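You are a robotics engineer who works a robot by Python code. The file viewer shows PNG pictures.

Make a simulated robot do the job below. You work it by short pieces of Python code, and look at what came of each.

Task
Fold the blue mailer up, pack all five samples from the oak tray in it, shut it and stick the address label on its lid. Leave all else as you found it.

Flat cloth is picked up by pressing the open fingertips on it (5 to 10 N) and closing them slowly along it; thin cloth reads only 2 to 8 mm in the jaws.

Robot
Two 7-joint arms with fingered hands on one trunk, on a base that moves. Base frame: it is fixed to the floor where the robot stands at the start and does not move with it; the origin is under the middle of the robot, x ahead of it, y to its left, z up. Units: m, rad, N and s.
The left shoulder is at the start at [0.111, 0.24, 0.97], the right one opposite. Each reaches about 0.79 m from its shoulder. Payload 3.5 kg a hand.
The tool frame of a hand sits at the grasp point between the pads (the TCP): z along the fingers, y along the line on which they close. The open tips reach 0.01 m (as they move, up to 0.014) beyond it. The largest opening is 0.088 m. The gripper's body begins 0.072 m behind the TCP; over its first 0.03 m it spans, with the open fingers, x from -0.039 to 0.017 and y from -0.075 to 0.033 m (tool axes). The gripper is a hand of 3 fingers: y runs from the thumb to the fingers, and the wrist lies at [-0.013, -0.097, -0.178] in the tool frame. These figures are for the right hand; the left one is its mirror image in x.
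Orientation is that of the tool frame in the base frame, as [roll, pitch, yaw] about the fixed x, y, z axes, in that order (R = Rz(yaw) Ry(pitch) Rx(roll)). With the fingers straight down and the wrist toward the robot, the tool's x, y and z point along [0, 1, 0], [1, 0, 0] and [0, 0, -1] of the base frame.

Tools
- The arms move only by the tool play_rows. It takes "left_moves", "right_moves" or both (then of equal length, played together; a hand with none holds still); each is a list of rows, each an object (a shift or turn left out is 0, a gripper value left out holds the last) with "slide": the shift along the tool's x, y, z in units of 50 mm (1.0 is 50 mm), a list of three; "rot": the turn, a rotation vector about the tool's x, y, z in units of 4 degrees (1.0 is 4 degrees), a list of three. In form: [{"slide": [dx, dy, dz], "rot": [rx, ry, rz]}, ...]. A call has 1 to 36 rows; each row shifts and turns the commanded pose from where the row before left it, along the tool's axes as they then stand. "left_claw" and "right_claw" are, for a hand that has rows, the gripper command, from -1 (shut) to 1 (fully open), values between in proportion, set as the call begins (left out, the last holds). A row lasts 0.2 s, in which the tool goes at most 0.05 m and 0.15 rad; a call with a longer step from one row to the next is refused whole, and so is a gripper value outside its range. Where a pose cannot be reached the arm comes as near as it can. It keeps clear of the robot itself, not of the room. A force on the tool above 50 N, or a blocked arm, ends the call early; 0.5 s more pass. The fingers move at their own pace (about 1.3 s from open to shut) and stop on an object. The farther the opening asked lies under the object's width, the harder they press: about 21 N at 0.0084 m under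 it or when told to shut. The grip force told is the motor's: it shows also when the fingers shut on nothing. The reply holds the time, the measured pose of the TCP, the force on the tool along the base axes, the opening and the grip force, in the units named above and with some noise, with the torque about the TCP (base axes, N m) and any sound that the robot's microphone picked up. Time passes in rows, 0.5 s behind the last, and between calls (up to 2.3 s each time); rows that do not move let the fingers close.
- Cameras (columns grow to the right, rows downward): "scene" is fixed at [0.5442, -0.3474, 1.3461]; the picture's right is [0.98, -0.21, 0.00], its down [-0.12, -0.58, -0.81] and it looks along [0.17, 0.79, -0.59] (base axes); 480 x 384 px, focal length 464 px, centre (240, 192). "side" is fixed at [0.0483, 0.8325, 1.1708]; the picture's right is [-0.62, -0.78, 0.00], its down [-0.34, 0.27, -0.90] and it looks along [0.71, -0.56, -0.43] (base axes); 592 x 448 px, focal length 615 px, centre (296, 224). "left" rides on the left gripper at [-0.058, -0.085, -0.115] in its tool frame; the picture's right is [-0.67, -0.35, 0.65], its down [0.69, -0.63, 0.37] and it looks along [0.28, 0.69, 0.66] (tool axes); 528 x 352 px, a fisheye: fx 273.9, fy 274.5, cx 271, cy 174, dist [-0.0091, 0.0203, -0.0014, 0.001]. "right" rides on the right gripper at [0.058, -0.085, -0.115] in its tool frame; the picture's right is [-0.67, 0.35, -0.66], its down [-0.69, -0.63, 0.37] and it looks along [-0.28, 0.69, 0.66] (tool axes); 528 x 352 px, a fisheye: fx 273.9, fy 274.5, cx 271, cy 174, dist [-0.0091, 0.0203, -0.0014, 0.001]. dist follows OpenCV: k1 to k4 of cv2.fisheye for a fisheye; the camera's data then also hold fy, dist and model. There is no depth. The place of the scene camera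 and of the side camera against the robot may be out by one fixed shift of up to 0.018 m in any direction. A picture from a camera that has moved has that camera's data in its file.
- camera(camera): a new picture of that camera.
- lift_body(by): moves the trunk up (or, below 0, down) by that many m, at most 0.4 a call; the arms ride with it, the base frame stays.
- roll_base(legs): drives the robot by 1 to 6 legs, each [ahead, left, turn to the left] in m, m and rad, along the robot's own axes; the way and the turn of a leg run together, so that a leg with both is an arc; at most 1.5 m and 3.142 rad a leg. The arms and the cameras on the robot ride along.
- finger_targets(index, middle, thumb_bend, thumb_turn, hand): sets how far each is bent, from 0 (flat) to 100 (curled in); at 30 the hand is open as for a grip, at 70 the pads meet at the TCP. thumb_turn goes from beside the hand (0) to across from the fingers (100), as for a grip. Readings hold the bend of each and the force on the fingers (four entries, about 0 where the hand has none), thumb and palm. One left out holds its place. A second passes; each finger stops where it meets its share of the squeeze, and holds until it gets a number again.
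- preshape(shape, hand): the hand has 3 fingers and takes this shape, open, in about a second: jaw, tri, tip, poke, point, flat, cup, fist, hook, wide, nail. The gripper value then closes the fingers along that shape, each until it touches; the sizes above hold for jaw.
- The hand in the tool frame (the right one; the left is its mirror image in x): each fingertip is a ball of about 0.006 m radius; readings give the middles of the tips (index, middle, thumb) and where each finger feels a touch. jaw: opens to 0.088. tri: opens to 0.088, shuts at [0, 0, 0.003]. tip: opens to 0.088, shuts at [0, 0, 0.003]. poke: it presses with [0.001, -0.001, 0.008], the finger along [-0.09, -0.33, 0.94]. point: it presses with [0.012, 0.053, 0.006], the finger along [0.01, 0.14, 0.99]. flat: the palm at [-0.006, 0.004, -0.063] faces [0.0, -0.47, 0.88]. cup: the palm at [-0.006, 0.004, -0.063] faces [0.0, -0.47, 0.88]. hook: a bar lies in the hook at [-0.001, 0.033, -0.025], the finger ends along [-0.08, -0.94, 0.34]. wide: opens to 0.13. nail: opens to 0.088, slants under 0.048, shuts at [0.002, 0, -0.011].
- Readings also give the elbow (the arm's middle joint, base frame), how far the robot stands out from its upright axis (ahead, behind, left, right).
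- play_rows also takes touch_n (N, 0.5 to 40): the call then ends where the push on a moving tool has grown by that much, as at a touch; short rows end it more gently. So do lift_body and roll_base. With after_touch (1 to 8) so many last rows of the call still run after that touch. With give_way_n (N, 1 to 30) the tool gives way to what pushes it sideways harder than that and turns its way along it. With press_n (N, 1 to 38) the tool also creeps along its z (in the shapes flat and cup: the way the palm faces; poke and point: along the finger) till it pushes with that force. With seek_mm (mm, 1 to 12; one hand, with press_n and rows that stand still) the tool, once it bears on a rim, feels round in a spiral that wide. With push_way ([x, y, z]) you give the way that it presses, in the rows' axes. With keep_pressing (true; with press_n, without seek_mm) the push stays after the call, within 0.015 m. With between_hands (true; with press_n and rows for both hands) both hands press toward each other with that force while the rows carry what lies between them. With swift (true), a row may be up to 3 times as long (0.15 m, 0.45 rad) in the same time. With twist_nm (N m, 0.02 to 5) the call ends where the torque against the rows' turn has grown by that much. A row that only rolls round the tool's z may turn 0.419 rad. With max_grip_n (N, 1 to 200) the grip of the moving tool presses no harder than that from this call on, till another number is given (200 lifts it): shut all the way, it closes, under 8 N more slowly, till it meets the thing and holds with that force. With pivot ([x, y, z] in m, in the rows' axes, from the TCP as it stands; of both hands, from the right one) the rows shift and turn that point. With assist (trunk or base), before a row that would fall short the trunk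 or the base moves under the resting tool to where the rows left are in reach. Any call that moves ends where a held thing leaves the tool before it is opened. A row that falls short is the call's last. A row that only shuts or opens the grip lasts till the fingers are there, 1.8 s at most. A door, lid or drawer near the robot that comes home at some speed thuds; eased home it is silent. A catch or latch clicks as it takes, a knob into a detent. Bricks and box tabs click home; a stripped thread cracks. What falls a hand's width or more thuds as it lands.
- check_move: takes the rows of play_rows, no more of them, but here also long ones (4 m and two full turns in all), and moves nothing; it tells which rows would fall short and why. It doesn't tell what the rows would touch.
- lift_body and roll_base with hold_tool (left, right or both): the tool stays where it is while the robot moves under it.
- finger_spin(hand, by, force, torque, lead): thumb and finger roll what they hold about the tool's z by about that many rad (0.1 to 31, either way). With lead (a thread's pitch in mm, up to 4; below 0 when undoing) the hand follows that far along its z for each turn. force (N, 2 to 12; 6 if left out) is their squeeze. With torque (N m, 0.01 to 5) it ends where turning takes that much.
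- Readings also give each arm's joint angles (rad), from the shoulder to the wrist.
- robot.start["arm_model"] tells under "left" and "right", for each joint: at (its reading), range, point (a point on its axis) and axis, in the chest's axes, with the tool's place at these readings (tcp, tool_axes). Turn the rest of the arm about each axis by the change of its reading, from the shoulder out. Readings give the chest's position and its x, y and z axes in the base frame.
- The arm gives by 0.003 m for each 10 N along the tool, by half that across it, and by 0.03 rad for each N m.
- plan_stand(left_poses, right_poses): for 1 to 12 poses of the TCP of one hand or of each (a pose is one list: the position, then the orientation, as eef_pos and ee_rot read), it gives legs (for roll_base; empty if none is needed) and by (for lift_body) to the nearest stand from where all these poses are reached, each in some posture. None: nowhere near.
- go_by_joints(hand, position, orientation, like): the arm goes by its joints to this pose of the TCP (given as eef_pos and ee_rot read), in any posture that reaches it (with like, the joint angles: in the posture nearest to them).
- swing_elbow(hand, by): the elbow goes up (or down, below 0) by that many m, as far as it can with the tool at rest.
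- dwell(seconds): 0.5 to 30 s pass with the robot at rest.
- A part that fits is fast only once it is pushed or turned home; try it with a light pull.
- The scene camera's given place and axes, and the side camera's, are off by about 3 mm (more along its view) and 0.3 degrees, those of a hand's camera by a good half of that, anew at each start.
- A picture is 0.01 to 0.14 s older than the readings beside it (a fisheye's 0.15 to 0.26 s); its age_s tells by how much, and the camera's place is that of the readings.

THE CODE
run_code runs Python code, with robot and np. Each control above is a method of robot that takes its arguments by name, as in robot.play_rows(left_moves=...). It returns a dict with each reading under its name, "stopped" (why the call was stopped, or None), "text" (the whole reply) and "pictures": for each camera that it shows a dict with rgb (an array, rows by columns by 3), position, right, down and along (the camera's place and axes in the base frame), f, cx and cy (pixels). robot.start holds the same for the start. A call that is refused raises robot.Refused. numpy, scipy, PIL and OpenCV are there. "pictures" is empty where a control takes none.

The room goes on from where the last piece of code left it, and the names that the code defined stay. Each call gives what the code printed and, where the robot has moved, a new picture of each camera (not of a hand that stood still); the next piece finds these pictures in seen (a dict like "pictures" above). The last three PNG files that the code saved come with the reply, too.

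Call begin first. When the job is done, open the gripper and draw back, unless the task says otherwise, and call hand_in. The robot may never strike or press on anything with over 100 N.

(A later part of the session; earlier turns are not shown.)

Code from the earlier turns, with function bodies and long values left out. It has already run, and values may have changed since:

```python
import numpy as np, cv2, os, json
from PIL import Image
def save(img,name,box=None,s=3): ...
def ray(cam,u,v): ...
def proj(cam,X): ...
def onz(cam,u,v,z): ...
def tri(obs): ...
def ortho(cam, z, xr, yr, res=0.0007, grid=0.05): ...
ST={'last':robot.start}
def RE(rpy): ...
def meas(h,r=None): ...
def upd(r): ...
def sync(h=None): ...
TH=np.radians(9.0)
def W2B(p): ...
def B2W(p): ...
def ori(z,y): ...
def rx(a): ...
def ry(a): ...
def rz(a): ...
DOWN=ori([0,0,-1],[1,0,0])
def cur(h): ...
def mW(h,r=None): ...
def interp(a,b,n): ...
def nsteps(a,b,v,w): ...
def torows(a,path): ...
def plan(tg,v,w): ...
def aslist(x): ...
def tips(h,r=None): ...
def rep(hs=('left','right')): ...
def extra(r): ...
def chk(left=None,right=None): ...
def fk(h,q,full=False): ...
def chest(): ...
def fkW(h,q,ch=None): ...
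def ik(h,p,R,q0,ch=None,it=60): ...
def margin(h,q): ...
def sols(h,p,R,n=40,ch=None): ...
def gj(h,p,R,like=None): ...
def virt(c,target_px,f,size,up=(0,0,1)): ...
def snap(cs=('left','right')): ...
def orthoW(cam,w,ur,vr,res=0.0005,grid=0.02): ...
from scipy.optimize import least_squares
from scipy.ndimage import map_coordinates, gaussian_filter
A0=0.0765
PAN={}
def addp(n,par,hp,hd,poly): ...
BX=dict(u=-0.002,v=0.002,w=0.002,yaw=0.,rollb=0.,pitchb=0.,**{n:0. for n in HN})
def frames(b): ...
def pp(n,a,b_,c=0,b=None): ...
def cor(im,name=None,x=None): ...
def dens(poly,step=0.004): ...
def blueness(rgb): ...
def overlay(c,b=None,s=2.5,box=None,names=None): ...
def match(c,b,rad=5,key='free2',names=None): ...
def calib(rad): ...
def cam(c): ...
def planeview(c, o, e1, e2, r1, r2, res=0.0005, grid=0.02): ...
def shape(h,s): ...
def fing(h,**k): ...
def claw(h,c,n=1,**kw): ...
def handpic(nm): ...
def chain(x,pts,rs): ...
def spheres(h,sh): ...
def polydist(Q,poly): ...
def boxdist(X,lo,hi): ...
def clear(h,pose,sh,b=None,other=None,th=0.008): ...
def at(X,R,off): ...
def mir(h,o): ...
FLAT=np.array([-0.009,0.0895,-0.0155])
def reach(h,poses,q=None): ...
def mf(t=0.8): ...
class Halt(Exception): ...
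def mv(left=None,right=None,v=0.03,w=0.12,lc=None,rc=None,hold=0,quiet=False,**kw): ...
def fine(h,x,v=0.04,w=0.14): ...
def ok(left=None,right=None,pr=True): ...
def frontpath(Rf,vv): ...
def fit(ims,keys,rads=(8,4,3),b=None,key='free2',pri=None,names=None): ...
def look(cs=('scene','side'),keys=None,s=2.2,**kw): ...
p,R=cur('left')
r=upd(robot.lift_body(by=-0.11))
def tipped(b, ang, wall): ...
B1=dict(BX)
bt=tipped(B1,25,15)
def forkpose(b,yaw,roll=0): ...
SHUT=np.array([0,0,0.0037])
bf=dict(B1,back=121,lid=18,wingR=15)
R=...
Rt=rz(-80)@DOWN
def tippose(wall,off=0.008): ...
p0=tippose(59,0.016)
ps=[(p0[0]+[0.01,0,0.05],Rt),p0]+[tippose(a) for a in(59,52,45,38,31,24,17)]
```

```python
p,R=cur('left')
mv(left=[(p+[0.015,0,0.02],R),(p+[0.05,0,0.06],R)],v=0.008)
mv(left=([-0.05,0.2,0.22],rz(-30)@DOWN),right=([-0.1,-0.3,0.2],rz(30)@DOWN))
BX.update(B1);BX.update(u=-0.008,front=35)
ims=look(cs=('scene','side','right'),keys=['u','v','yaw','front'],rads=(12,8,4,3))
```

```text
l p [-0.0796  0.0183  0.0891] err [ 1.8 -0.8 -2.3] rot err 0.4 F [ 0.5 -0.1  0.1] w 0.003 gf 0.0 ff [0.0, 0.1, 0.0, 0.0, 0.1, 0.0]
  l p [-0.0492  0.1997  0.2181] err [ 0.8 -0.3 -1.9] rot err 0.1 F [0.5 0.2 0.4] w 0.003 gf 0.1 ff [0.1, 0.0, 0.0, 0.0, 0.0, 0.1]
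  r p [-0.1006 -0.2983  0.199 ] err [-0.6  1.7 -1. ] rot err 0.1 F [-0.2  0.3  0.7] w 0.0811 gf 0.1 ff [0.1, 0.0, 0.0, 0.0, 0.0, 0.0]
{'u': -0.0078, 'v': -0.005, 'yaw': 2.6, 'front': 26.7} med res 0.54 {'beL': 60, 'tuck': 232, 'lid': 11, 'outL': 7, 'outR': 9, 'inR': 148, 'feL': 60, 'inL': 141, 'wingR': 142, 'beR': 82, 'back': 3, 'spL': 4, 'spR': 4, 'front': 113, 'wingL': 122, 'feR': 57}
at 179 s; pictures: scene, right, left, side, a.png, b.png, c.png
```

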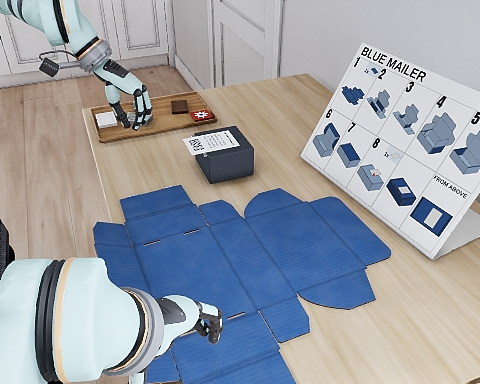

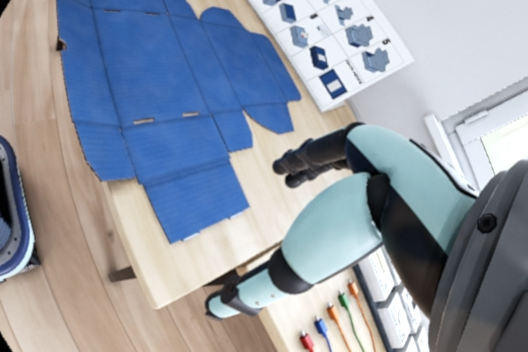

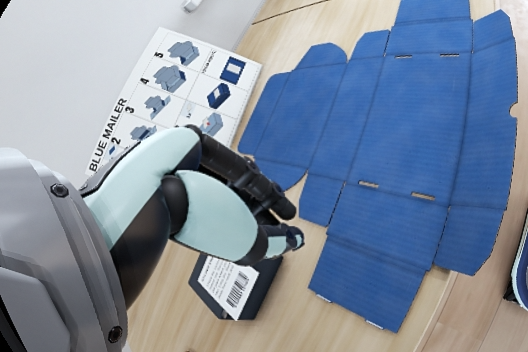

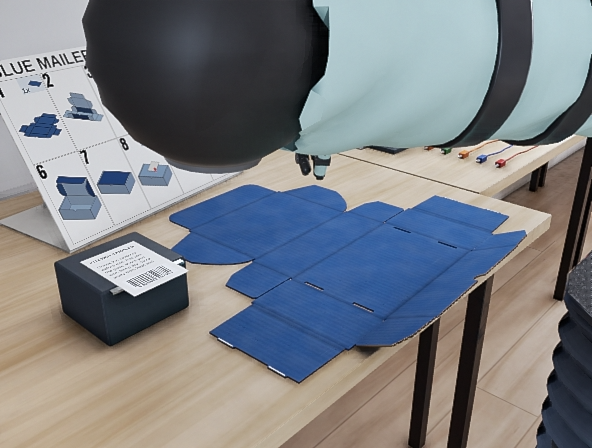

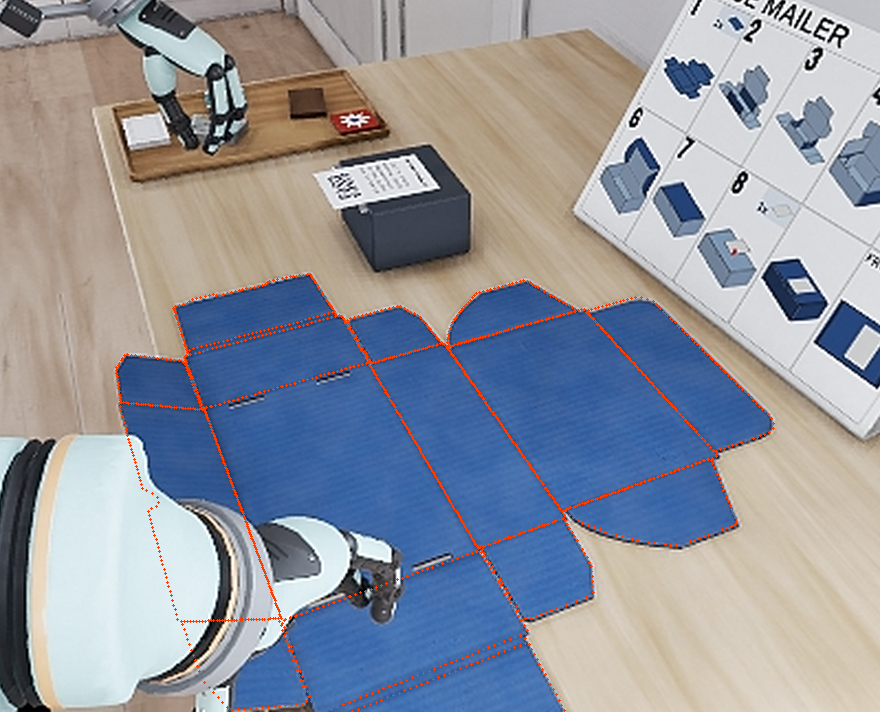

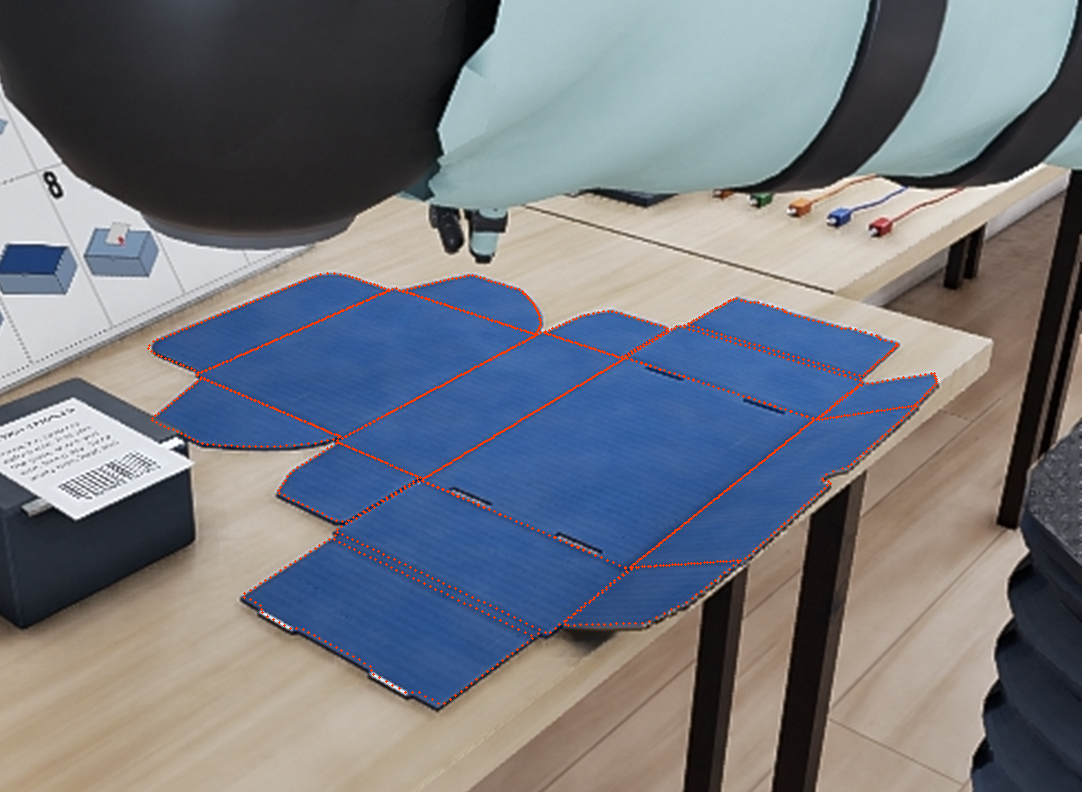

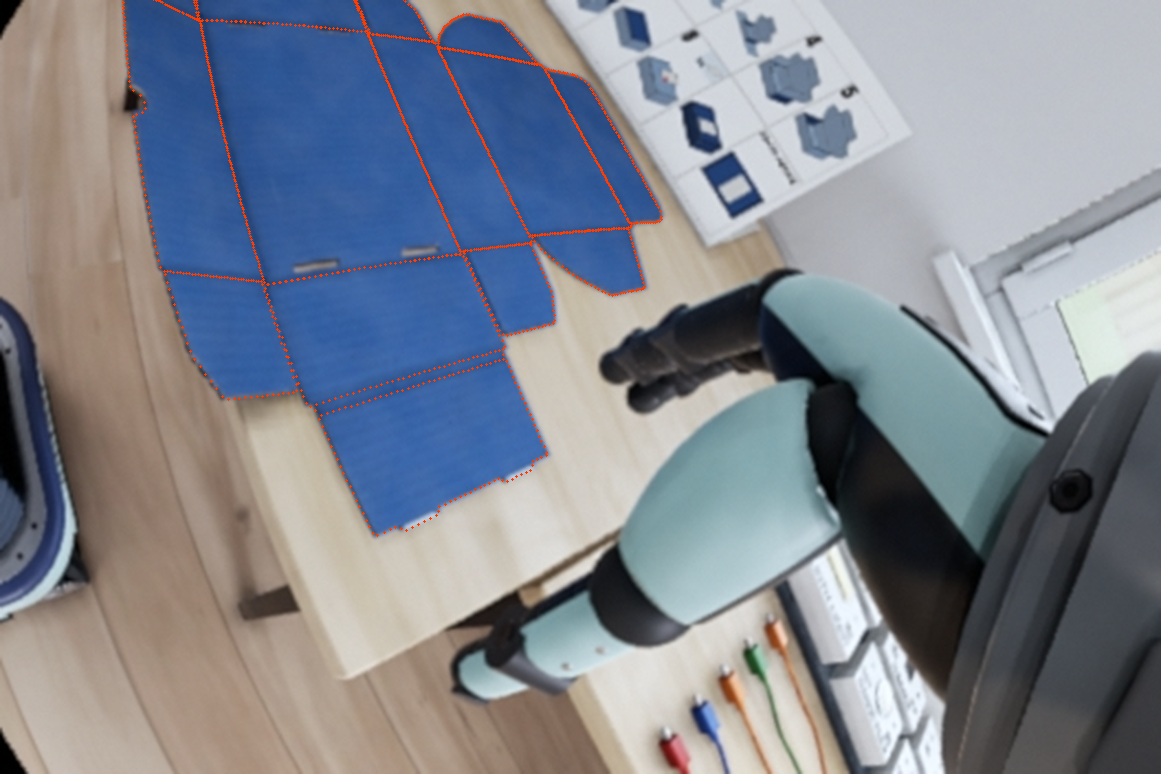

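```python
shape('right','flat');claw('left',1,6)
B1=dict(BX);Ry=rz(B1['yaw'])
Lh=(pp('base',0.012,0.02,0.011),Ry@rz(-85)@DOWN)
print(clear('left',Lh,1.0,dict(B1,front=122)))
Rf=rz(55)@ry(-10)@DOWN
def fp(a,vv=-0.05,r_=0.062): return at(pp('front',-A0-r_,vv,-0.009-0.005*max(0,1-a/60),dict(B1,front=a)),Rf,FLAT)
path=[fp(a) for a in range(20,131,10)]
for a,po in zip(range(20,131,10),path): print(a,clear('right',po,'flat',dict(B1,front=a),other=(Lh,1.0)))
pre=[at([-0.18,-0.12,0.12],Rf,FLAT),at([-0.18,-0.10,0.015],Rf,FLAT),fp(20,-0.07,0.08)]
print([clear('right',po,'flat') for po in pre])
assert ok(right=pre+path)
lp=[(Lh[0]+[0,0.02,0.12],Lh[1]),(Lh[0]+[0,0,0.008],Lh[1])]
assert ok(left=lp)
mv(left=lp,right=pre[:2])
def pressdown(h,extra_mm=4,dist=0.025,n=3):
    p,R=cur(h);mv(**{h:(p+[0,0,-dist],R)},v=0.003,touch_n=n,quiet=True);p,R=cur(h);mv(**{h:(p+[0,0,-extra_mm/1000],R)},v=0.002,quiet=True)
    print('press',h,mW(h)[0],mf(0.5)[h],ST['last'][h+'_finger forces'])
pressdown('left',5)
```

```text
{'base': ('index', 1.7), 'table': ('index', 4.2)}
20 {'front': ('middle', -5.4)}
30 {'front': ('middle', -3.2)}
40 {'front': ('middle', -1.1)}
50 {'front': ('middle', 0.4)}
60 {'front': ('middle', 1.0)}
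70 {'front': ('middle', 1.0)}
80 {'front': ('middle', 1.0)}
90 {'front': ('middle', 1.0)}
100 {'front': ('middle', 1.0)}
110 {'front': ('middle', 1.0)}
120 {'front': ('middle', 1.0)}
130 {'front': ('middle', 1.0)}
[{}, {}, {}]
['right hand would fall short: row 3, 4, 5, 6, 7, 8 (row 3: joint 1, 4 at its end (1 is at the shoulder); short by 0.014 m and 0.017 rad; another posture of the arm reaches the last pose; with assist the robot looks for a place from which the rows are in reach)']
Traceback (most recent call last):
  File "code28", line 12, in <module>
    assert ok(right=pre+path)
           ~~^^^^^^^^^^^^^^^^
AssertionError
at 189 s; pictures: scene, left, side
```

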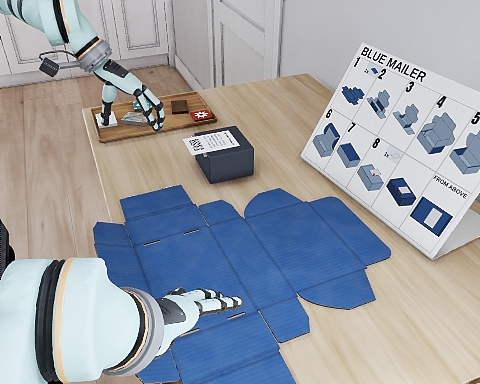

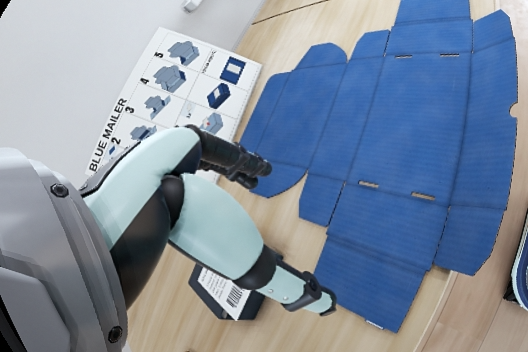

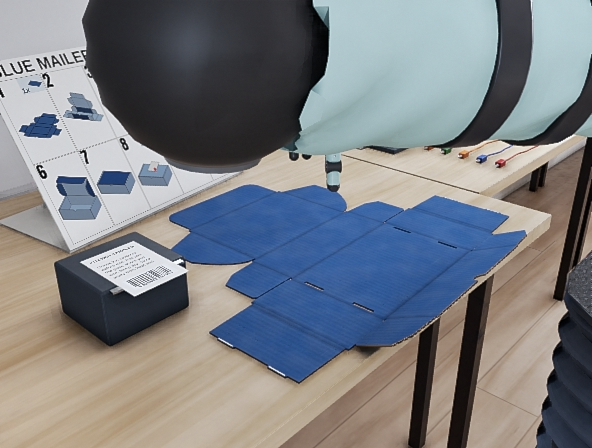

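```python
def roll(a,l=0,t=0,**k):
    r=upd(robot.roll_base(legs=[[a,l,t]],**k))
    if 'hold_tool' not in k: sync()
    else:
        for h in('left','right'):
            if k['hold_tool'] not in(h,'both'): sync(h)
    x=r['robot x, y, heading'];print('base at',B2W([x[0],x[1],0])[:2],'heading %.1f'%np.degrees(x[2]-TH),r['stopped'],extra(r));return r
roll(-0.08)
assert ok(right=pre+path)
lp=[(Lh[0]+[0,0.02,0.12],Lh[1]),(Lh[0]+[0,0,0.008],Lh[1])]
assert ok(left=lp)
mv(left=lp,right=pre[:2])
def pressdown(h,extra_mm=4,dist=0.025,n=3):
    p,R=cur(h);mv(**{h:(p+[0,0,-dist],R)},v=0.003,touch_n=n,quiet=True);p,R=cur(h);mv(**{h:(p+[0,0,-extra_mm/1000],R)},v=0.002,quiet=True)
    print('press',h,mW(h)[0],mf(0.5)[h],ST['last'][h+'_finger forces'])
pressdown('left',5)
```

```text
base at [-0.557   0.0024] heading -0.2 None []
  l p [0.0031 0.0171 0.0204] err [-0.2  1.6 -1.1] rot err 0.4 F [0.6 0.3 0.3] w 0.0815 gf 0.0 ff [0.0, 0.0, 0.0, 0.0, 0.0, 0.0]
  r p [-0.2344 -0.1657 -0.0141] err [ 2.  -0.8  1.7] rot err 0.3 F [0.5 0.9 0.5] w 0.0806 gf 0.0 ff [0.0, 0.0, 0.0, 0.0, 0.1, 0.0]
  >> ["stopped in row 5 (left hand): the force on the tool changed by as much as was asked; the commanded pose now lies on the row's line, as far along as the tool got"]
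press left [0.0032 0.014  0.0102] [0.54 2.79 9.68] [0.1, 9.9, 0.0, 0.0, 0.0, 0.0]
at 200 s; pictures: scene, right, left, side
```

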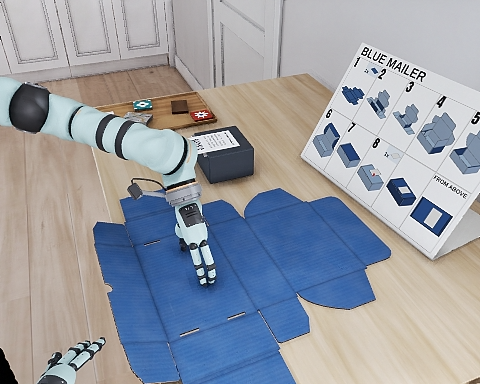

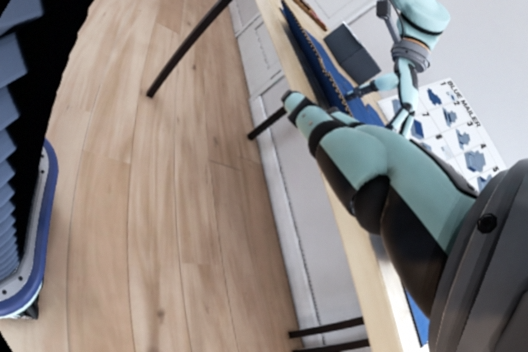

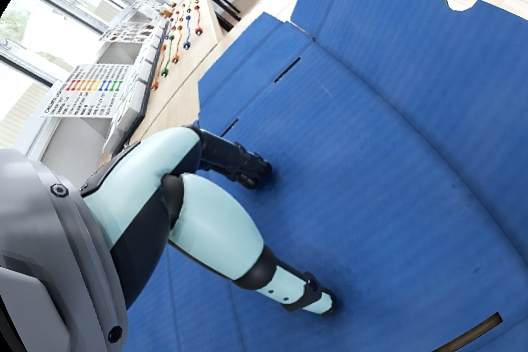

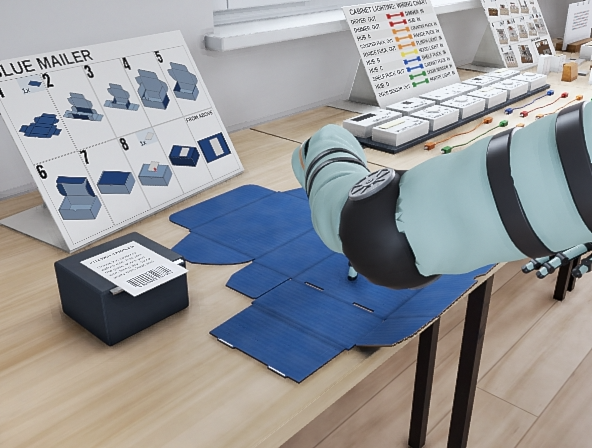

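```python
mv(right=[pre[2],path[0]],v=0.008,quiet=True)
for a in(40,60,80,100,110,120):
    mv(right=[fp(a-10),fp(a)],v=0.006,quiet=True);f=mf(0.5);print(a,f,ST['last']['right_finger forces'][:2],tips('right')[1])
BX['front']=112
ims=look(keys=['u','v','yaw','front'],rads=(10,6,3))
```

```text
40 {'left': array([1.12, 0.76, 9.88]), 'right': array([-0.3 ,  0.48, -0.31])} [0.0, 0.6] [-0.1333 -0.0643  0.0334]
60 {'left': array([ 0.83,  0.1 , 10.07]), 'right': array([-2.17, -0.1 , -2.21])} [0.0, 2.5] [-0.1204 -0.0622  0.0506]
80 {'left': array([ 1.36, -0.39,  9.65]), 'right': array([-3.32, -0.51, -1.92])} [0.1, 3.6] [-0.0989 -0.0617  0.0665]
100 {'left': array([1.24, 0.11, 9.6 ]), 'right': array([-3.21, -0.82, -1.25])} [0.0, 4.1] [-0.0789 -0.06    0.068 ]
110 {'left': array([ 1.57, -0.38,  9.34]), 'right': array([-2.96, -0.55,  0.15])} [0.0, 2.8] [-0.0659 -0.0588  0.0683]
120 {'left': array([ 1.4 , -0.42,  9.5 ]), 'right': array([-1.89,  0.48,  1.94])} [0.0, 2.8] [-0.0569 -0.06    0.0652]
{'u': -0.0084, 'v': -0.0058, 'yaw': 2.5, 'front': 91.0} med res 0.36 {'beL': 52, 'tuck': 155, 'lid': 8, 'outL': 5, 'outR': 1, 'inR': 10, 'feL': 14, 'inL': 97, 'wingR': 57, 'beR': 27, 'back': 1, 'spL': 3, 'spR': 1, 'front': 2, 'wingL': 85}
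at 218 s; pictures: scene, right, side, a.png, b.png
```

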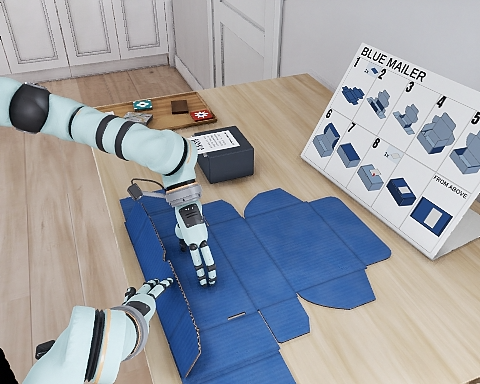

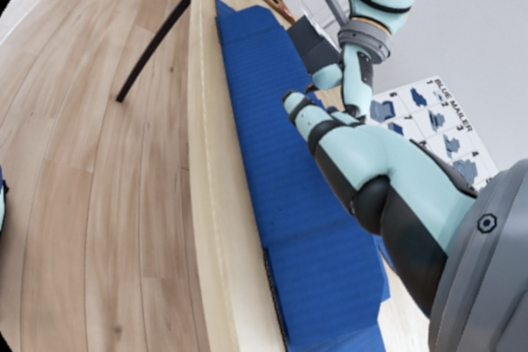

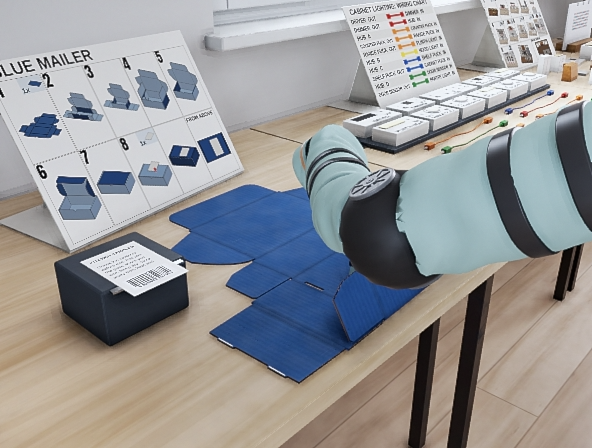

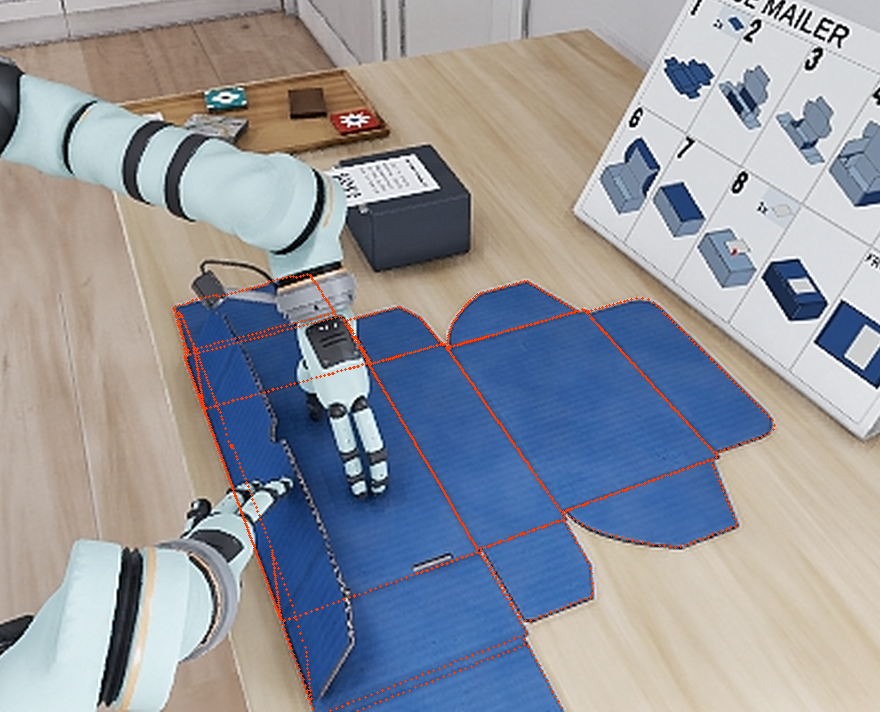

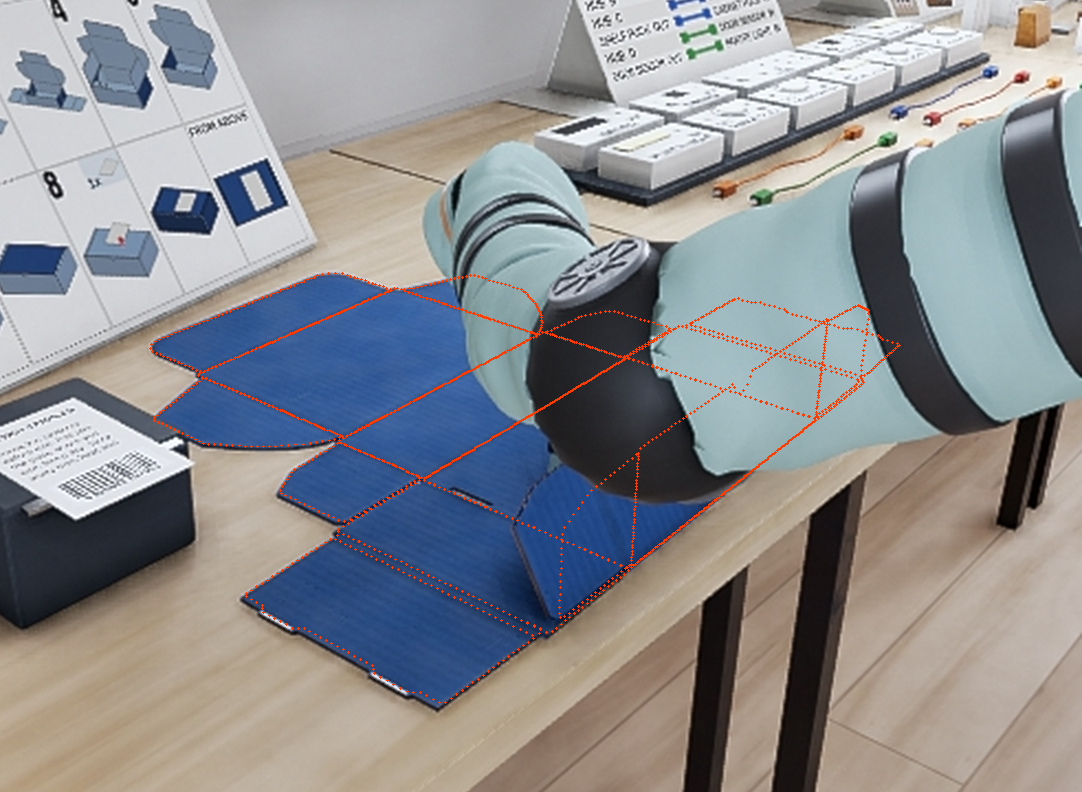

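```python
def kids(n): return [n]+[k for m in PAN if PAN[m]['par']==n for k in kids(m)]
def scan(ims,n,lo,hi,step=1.0,names=None,b=None,setit=True,thick=-0.0012):
    b=b or BX;sc=[];A=np.arange(lo,hi+.01,step)
    for c in ims:
        if 'bn' not in c: c['bl']=c['rgb'][...,2].astype(float)-c['rgb'][...,0].astype(float); c['bn']=blueness(c['rgb'])
    for a in A:
        T=frames(dict(b,**{n:a}));s=[]
        for c in ims:
            H,Wd=c['bn'].shape;tot=0
            for m in(names or kids(n)):
                p=PAN[m];R,t=T[m];k=p['free2'];X=p['pts'][k]+[0,0,thick]
                if not k.any(): continue
                uv=proj(c,W2B(X@R.T+t));tv=proj(c,W2B((X+p['tg'][k]*1e-3)@R.T+t))-uv;nn=np.stack([tv[:,1],-tv[:,0]],1);nn/=np.linalg.norm(nn,axis=1)[:,None]
                dist=np.linalg.norm(W2B(X@R.T+t)-c['position'],axis=1);d=np.clip(0.0028*c['f']/dist,2,8)[:,None]
                g=lambda q:map_coordinates(c['bl'],[q[:,1]-.5,q[:,0]-.5],order=1,cval=0)
                c0,c1,c2=g(uv),g(uv+nn*d),g(uv-nn*d)
                hi_,lo_=np.maximum(c1,c2),np.minimum(c1,c2)
                tot+=np.where(hi_>25,np.clip(np.where(lo_>25,lo_-c0,0.5*np.minimum(hi_-lo_,2*(hi_-c0))*(np.abs(c0-(hi_+lo_)/2)<0.45*(hi_-lo_))),0,30),0).sum()
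            s.append(tot)
        sc.append(s)
    sc=np.array(sc);best=A[sc.sum(1).argmax()]
    print(n,'best',best,'per view',[(c['name'],float(A[sc[:,i].argmax()]),int(sc[:,i].max()),int(np.median(sc[:,i]))) for i,c in enumerate(ims)])
    if setit: b[n]=float(best)
    return best
def show(ims,s=2.2):
    for c,nm in zip(ims,'abc'):
        box={'scene':(40,60,440,384),'side':(100,60,592,420)}.get(c['name'])
        Image.fromarray(overlay(c,s=s,box=box)).save(nm+'.png')
scan(ims,'front',90,135)
mv(right=[fp(a) for a in(110,100,90,80,70)]+[at([-0.17,-0.15,0.12],Rf,FLAT)],v=0.012)
ims=[cam(c) for c in('scene','side','left','right')];scan(ims,'front',70,110);show(ims[:2])
```

```text
front best 123.0 per view [('scene', 123.0, 2760, 318), ('side', 126.0, 365, 35)]
  r p [-0.2247 -0.2148  0.0875] err [ 1.7  0.  -1.7] rot err 0.3 F [-0.2 -0.6  1.1] w 0.0806 gf 0.1 ff [0.0, 0.1, 0.1, 0.0, 0.0, 0.1]
front best 90.0 per view [('scene', 93.0, 2968, 338), ('side', 93.0, 404, 138), ('left', 100.0, 682, 130), ('right', 90.0, 1810, 608)]
at 225 s; pictures: scene, right, side, a.png, b.png
```

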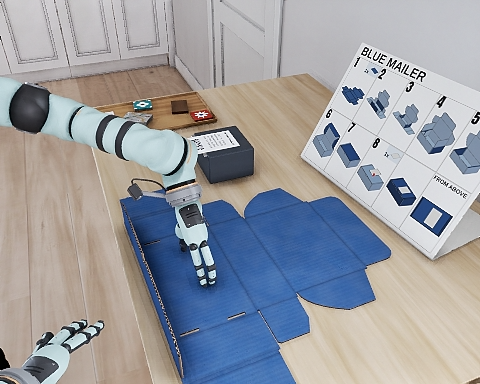

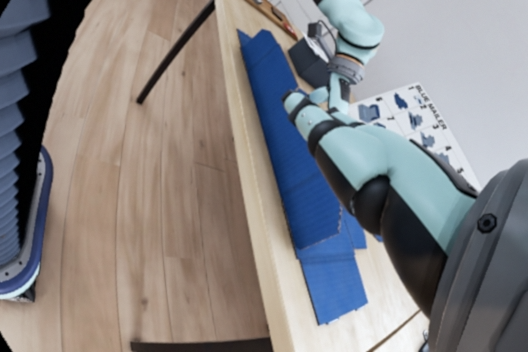

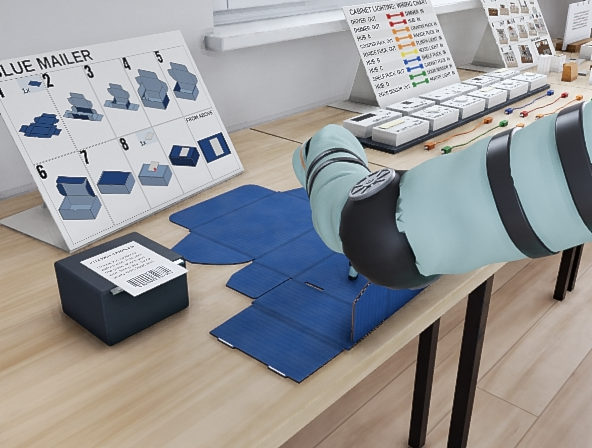

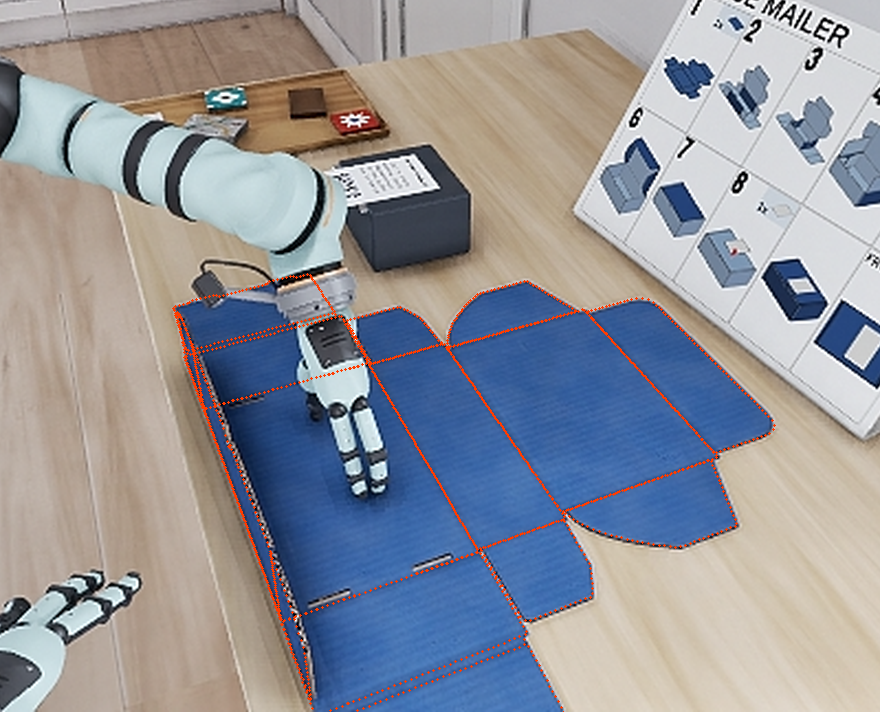

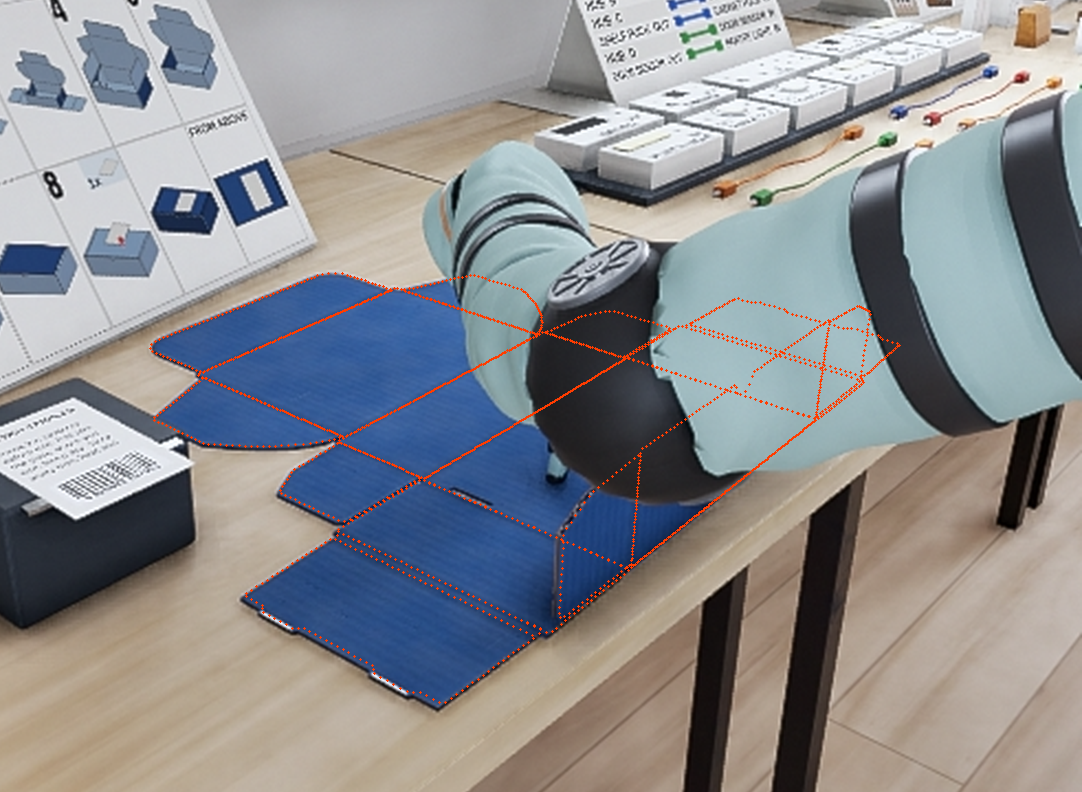

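```python
BX['front']=92;BX['w']=0.002
p,R=cur('left')
mv(left=[(p+[0,0,0.1],R),([-0.1,0.15,0.2],rz(-20)@DOWN)],right=([-0.15,-0.3,0.2],rz(20)@DOWN))
shape('right','jaw')
def basepose():
    x=ST['last']['robot x, y, heading'];return B2W([x[0],x[1],0])[:2],np.degrees(x[2]-TH)
def goto(u,v,hd,**k):
    p,h0=basepose();d=rz(-h0)[:2,:2]@(np.array([u,v])-p);dt=np.radians(hd-h0)
    if abs(dt)>1e-3:
        M=np.array([[np.sin(dt),-(1-np.cos(dt))],[1-np.cos(dt),np.sin(dt)]])/dt;d=np.linalg.solve(M,d)
    return roll(float(d[0]),float(d[1]),float(dt),**k)
goto(-0.49,-0.14,20)
print(ST['last']['stands out'],cur('left')[0],cur('right')[0])
B1=dict(BX);Ry=rz(B1['yaw'])
PIN=(pp('front',-A0-0.052,-0.035,0),Ry@DOWN)
PUP=(PIN[0]+[-0.015,0,0.09],rx(-15)@PIN[1])
print(ok(left=[(PIN[0]+[0,0,0.08],PIN[1]),PIN,PUP]))
```

```text
l p [-0.1013  0.1468  0.1988] err [-1.3 -3.2 -1.2] rot err 0.3 F [ 0.1  0.1 -0.1] w 0.0812 gf 0.0 ff [0.0, 0.0, 0.1, 0.1, 0.0, 0.1]
  r p [-0.1462 -0.2984  0.2002] err [3.8 1.6 0.2] rot err 0.4 F [-0.   0.4 -0.1] w 0.0806 gf 0.0 ff [0.0, 0.1, 0.0, 0.0, 0.0, 0.1]
base at [-0.4953 -0.1427] heading 19.1 None []
[0.519, 0.26, 0.534, 0.596] [-0.1125  0.1485  0.1975] [-0.0083 -0.287   0.203 ]
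True
at 235 s; pictures: scene, right, left, side
```

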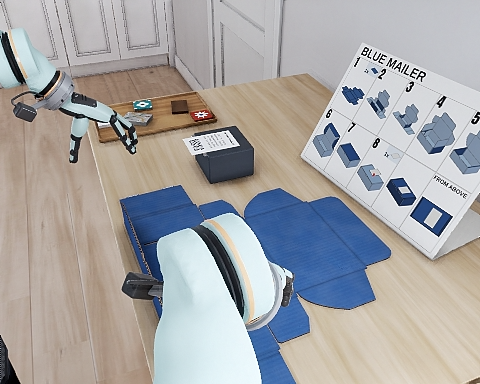

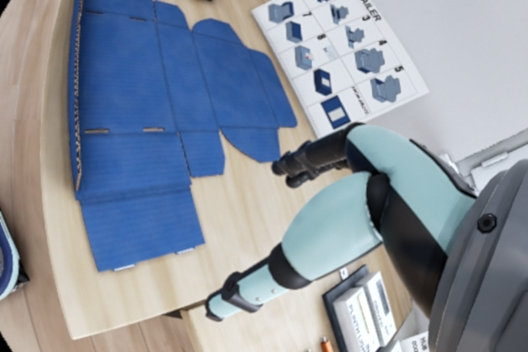

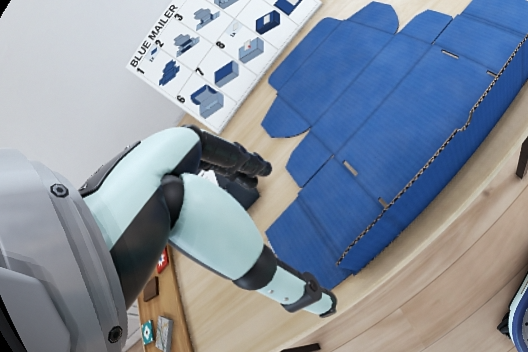

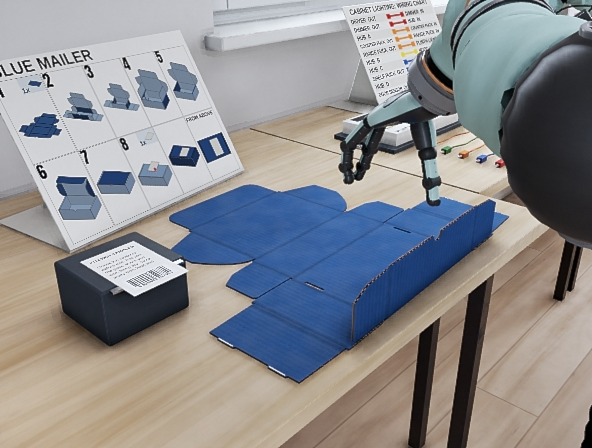

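```python
mv(left=[(PIN[0]+[0,0,0.08],PIN[1])],right=([0.05,-0.38,0.22],rz(50)@DOWN),lc=0.0,hold=2)
mv(left=PIN,v=0.012,hold=1)
r=claw('left',-1,6,max_grip_n=14);rep(['left']);print(r['left_fingertips'])
mv(left=PUP,v=0.008,w=0.03,hold=2);print(mf())
def held(b0,pose0,pose1,pitch,roll_):
    c=dict(b0);c['pitchb']=pitch;c['rollb']=roll_;c['front']=b0['front']-pitch
    R,t=frames(b0)['front'];loc=R.T@(pose0[0]-t);h=pp('front',*loc,c)
    for i,k in enumerate('uvw'): c[k]+=pose1[0][i]-h[i]
    return c
BX.update(held(B1,PIN,PUP,8,-15))
ims=look(cs=('scene','side','right'))
```

```text
l p [-0.0782 -0.0451  0.1347] err [ 3.3 -1.1  0.7] rot err 0.4 F [-0.2 -0.1 -0.3] w 0.0441 gf 0.1 ff [0.0, 0.0, 0.0, 0.0, 0.0, 0.1]
  r p [ 0.0515 -0.3836  0.2176] err [ 1.5 -3.6 -2.4] rot err 0.5 F [-0.5 -0.   0. ] w 0.0867 gf 0.0 ff [0.0, 0.1, 0.0, 0.0, 0.0, 0.0]
  l p [-0.0792 -0.0457  0.053 ] err [ 2.3 -1.6 -1. ] rot err 0.4 F [-0.2 -0.6 -0.5] w 0.0441 gf 0.0 ff [0.0, 0.0, 0.0, 0.0, 0.1, 0.0]
  l p [-0.0792 -0.0456  0.0531] err [ 2.3 -1.5 -0.9] rot err 0.4 F [ 0.4  0.2 -0.7] w 0.0008 gf 14.2 ff [10.9, 2.6, 0.0, 0.0, 13.5, 0.0]
[[-0.0104, 0.0016, 0.0027], [0.0085, 0.0029, 0.0016], [-0.002, -0.0084, 0.0019]]
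  l p [-0.0931 -0.0457  0.1446] err [ 3.4 -1.6  0.6] rot err 0.4 F [ 0.2 -0.  -1.2] w 0.0015 gf 14.4 ff [8.7, 3.7, 0.0, 0.1, 12.4, 0.0]
{'left': array([-0.02, -0.34, -0.45]), 'right': array([ 0.03, -0.2 ,  0.14])}
at 248 s; pictures: scene, right, left, side, a.png, b.png, c.png
```

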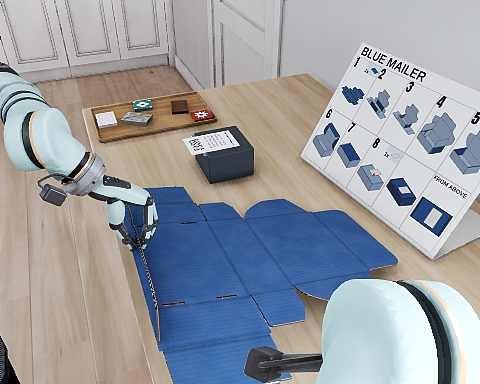

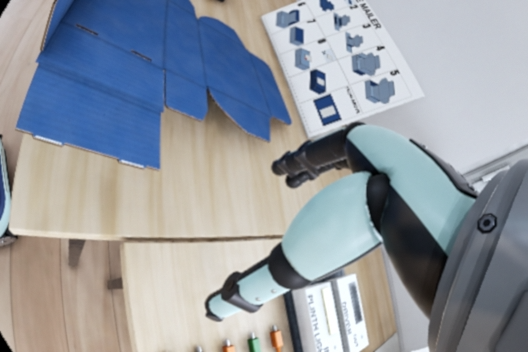

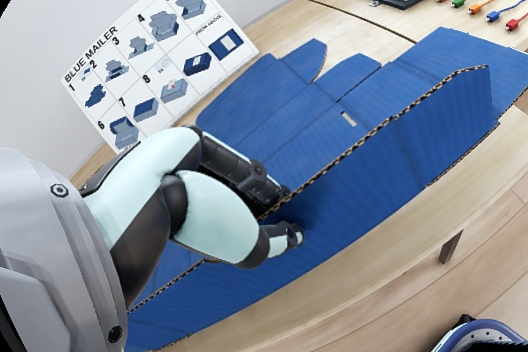

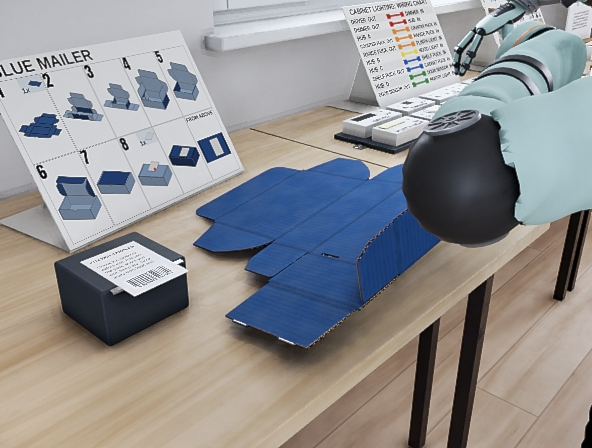

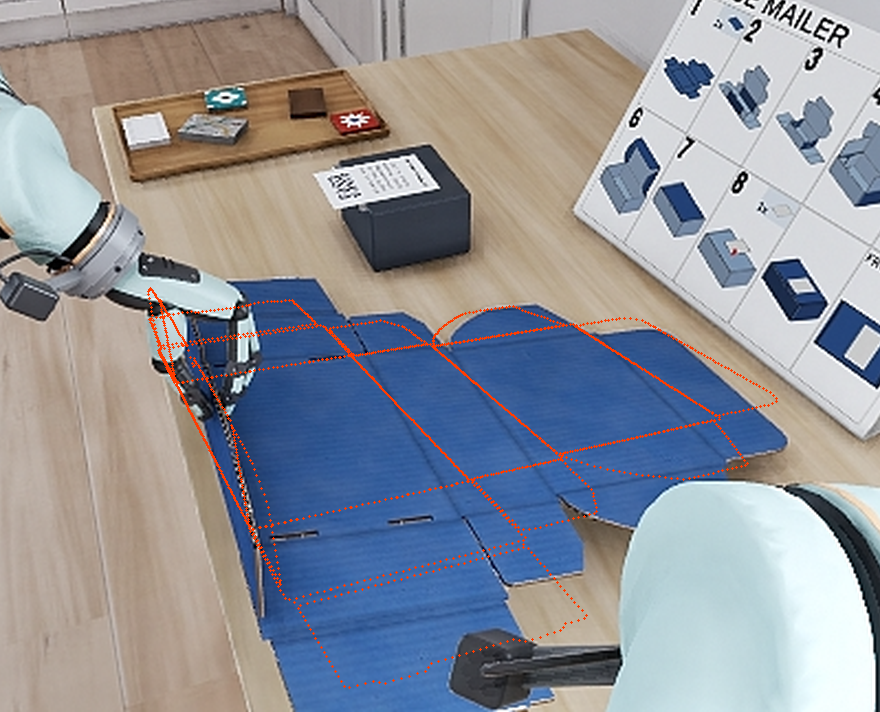

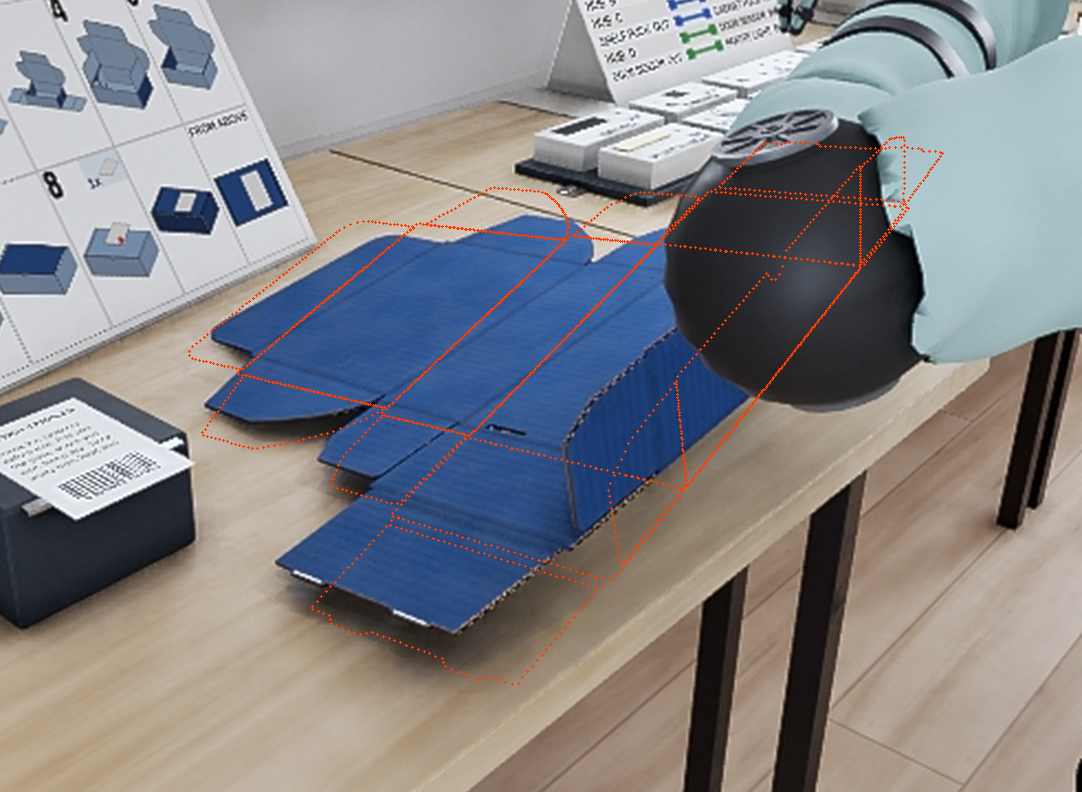

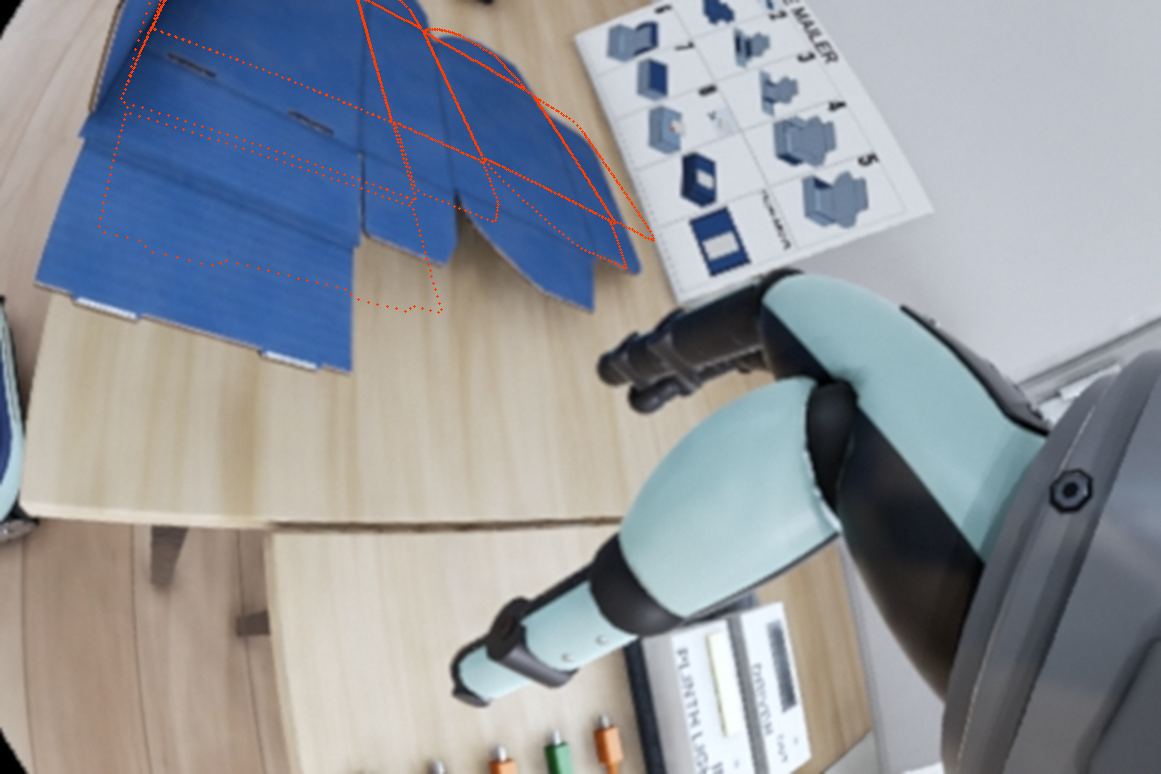

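```python
OFF={'scene':(40,60),'side':(100,60),'left':(0,0),'right':(0,0)}
def fitpts(ims,pts,keys,s=2.2,b=None,raw=False):
    b=b or BX;C={c['name']:c for c in ims};b0=dict(b)
    def f(x):
        bb=dict(b);bb.update(zip(keys,x));T=frames(bb);res=[np.array([(x[i]-b0[k])/(0.05 if k in'uvw' else 20) for i,k in enumerate(keys)])]
        for cn,n,a,b_,px,py in pts:
            R,t=T[n];res.append(proj(C[cn],W2B(R@np.array([a,b_,0])+t))-(np.array([px,py]) if raw else np.array([px,py])/s+OFF[cn]))
        return np.concatenate(res)
    r=least_squares(f,[b[k] for k in keys],x_scale=[0.001 if k in'uvw' else 1 for k in keys]);b.update(zip(keys,map(float,r.x)))
    print({k:round(b[k],4 if k in'uvw' else 1) for k in keys},np.round(r.fun[len(keys):],1))
fitpts(ims,[('side','inL',.0705,.277,277,563),('side','inL',-.0705,.277,456,631),('side','beL',.1345,.188,319,461),('side','wingL',.2695,.176,206,406),('side','wingR',.2695,-.176,522,215),
('right','inR',.0705,-.277,351,372),('right','inR',-.0705,-.277,37,283),('right','wingR',.2695,-.176,592,310),('right','beR',.1345,-.188,446,264),('scene','beR',.1345,-.188,582,572)],['u','v','w','yaw','pitchb','rollb','back'])
fit(ims,['u','v','w','yaw','pitchb','rollb','back','lid','outR','outL'],rads=(6,4,3));scan(ims,'front',70,115)
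print(pp('wingR',0.2695,-0.176),pp('wingR',0.2155,-0.176),pp('beR',0.1345,-0.188),pp('tuck',0.369,0.09))
show(ims)
```

```text
{'u': -0.024, 'v': -0.0205, 'w': 0.0659, 'yaw': -2.3, 'pitchb': 10.8, 'rollb': -8.5, 'back': 3.9} [-0.2  0.2  0.9  0.5 -0.5 -0.7 -1.1 -0.4  1.3  0.7  0.6  0.6  0.2 -0.7  0.4  0.5 -0.8  0.9 -0.4 -0.8]
{'u': -0.0229, 'v': -0.0209, 'w': 0.0684, 'yaw': -2.6, 'pitchb': 11.1, 'rollb': -8.9, 'back': 2.5, 'lid': 1.6, 'outR': -1.0, 'outL': -0.4} med res 0.25 {'beL': 59, 'tuck': 226, 'lid': 11, 'outL': 6, 'outR': 6, 'inR': 86, 'inL': 107, 'wingR': 104, 'beR': 67, 'back': 3, 'spL': 3, 'spR': 2, 'wingL': 140, 'feR': 11}
front best 84.0 per view [('scene', 76.0, 1648, 335), ('side', 83.0, 773, 80), ('right', 87.0, 358, 38)]
[ 0.2405 -0.2051  0.0546] [ 0.1869 -0.2033  0.0612] [ 0.1065 -0.2123  0.0735] [0.3432 0.0543 0.0018]
at 248 s; pictures: a.png, b.png, c.png
```

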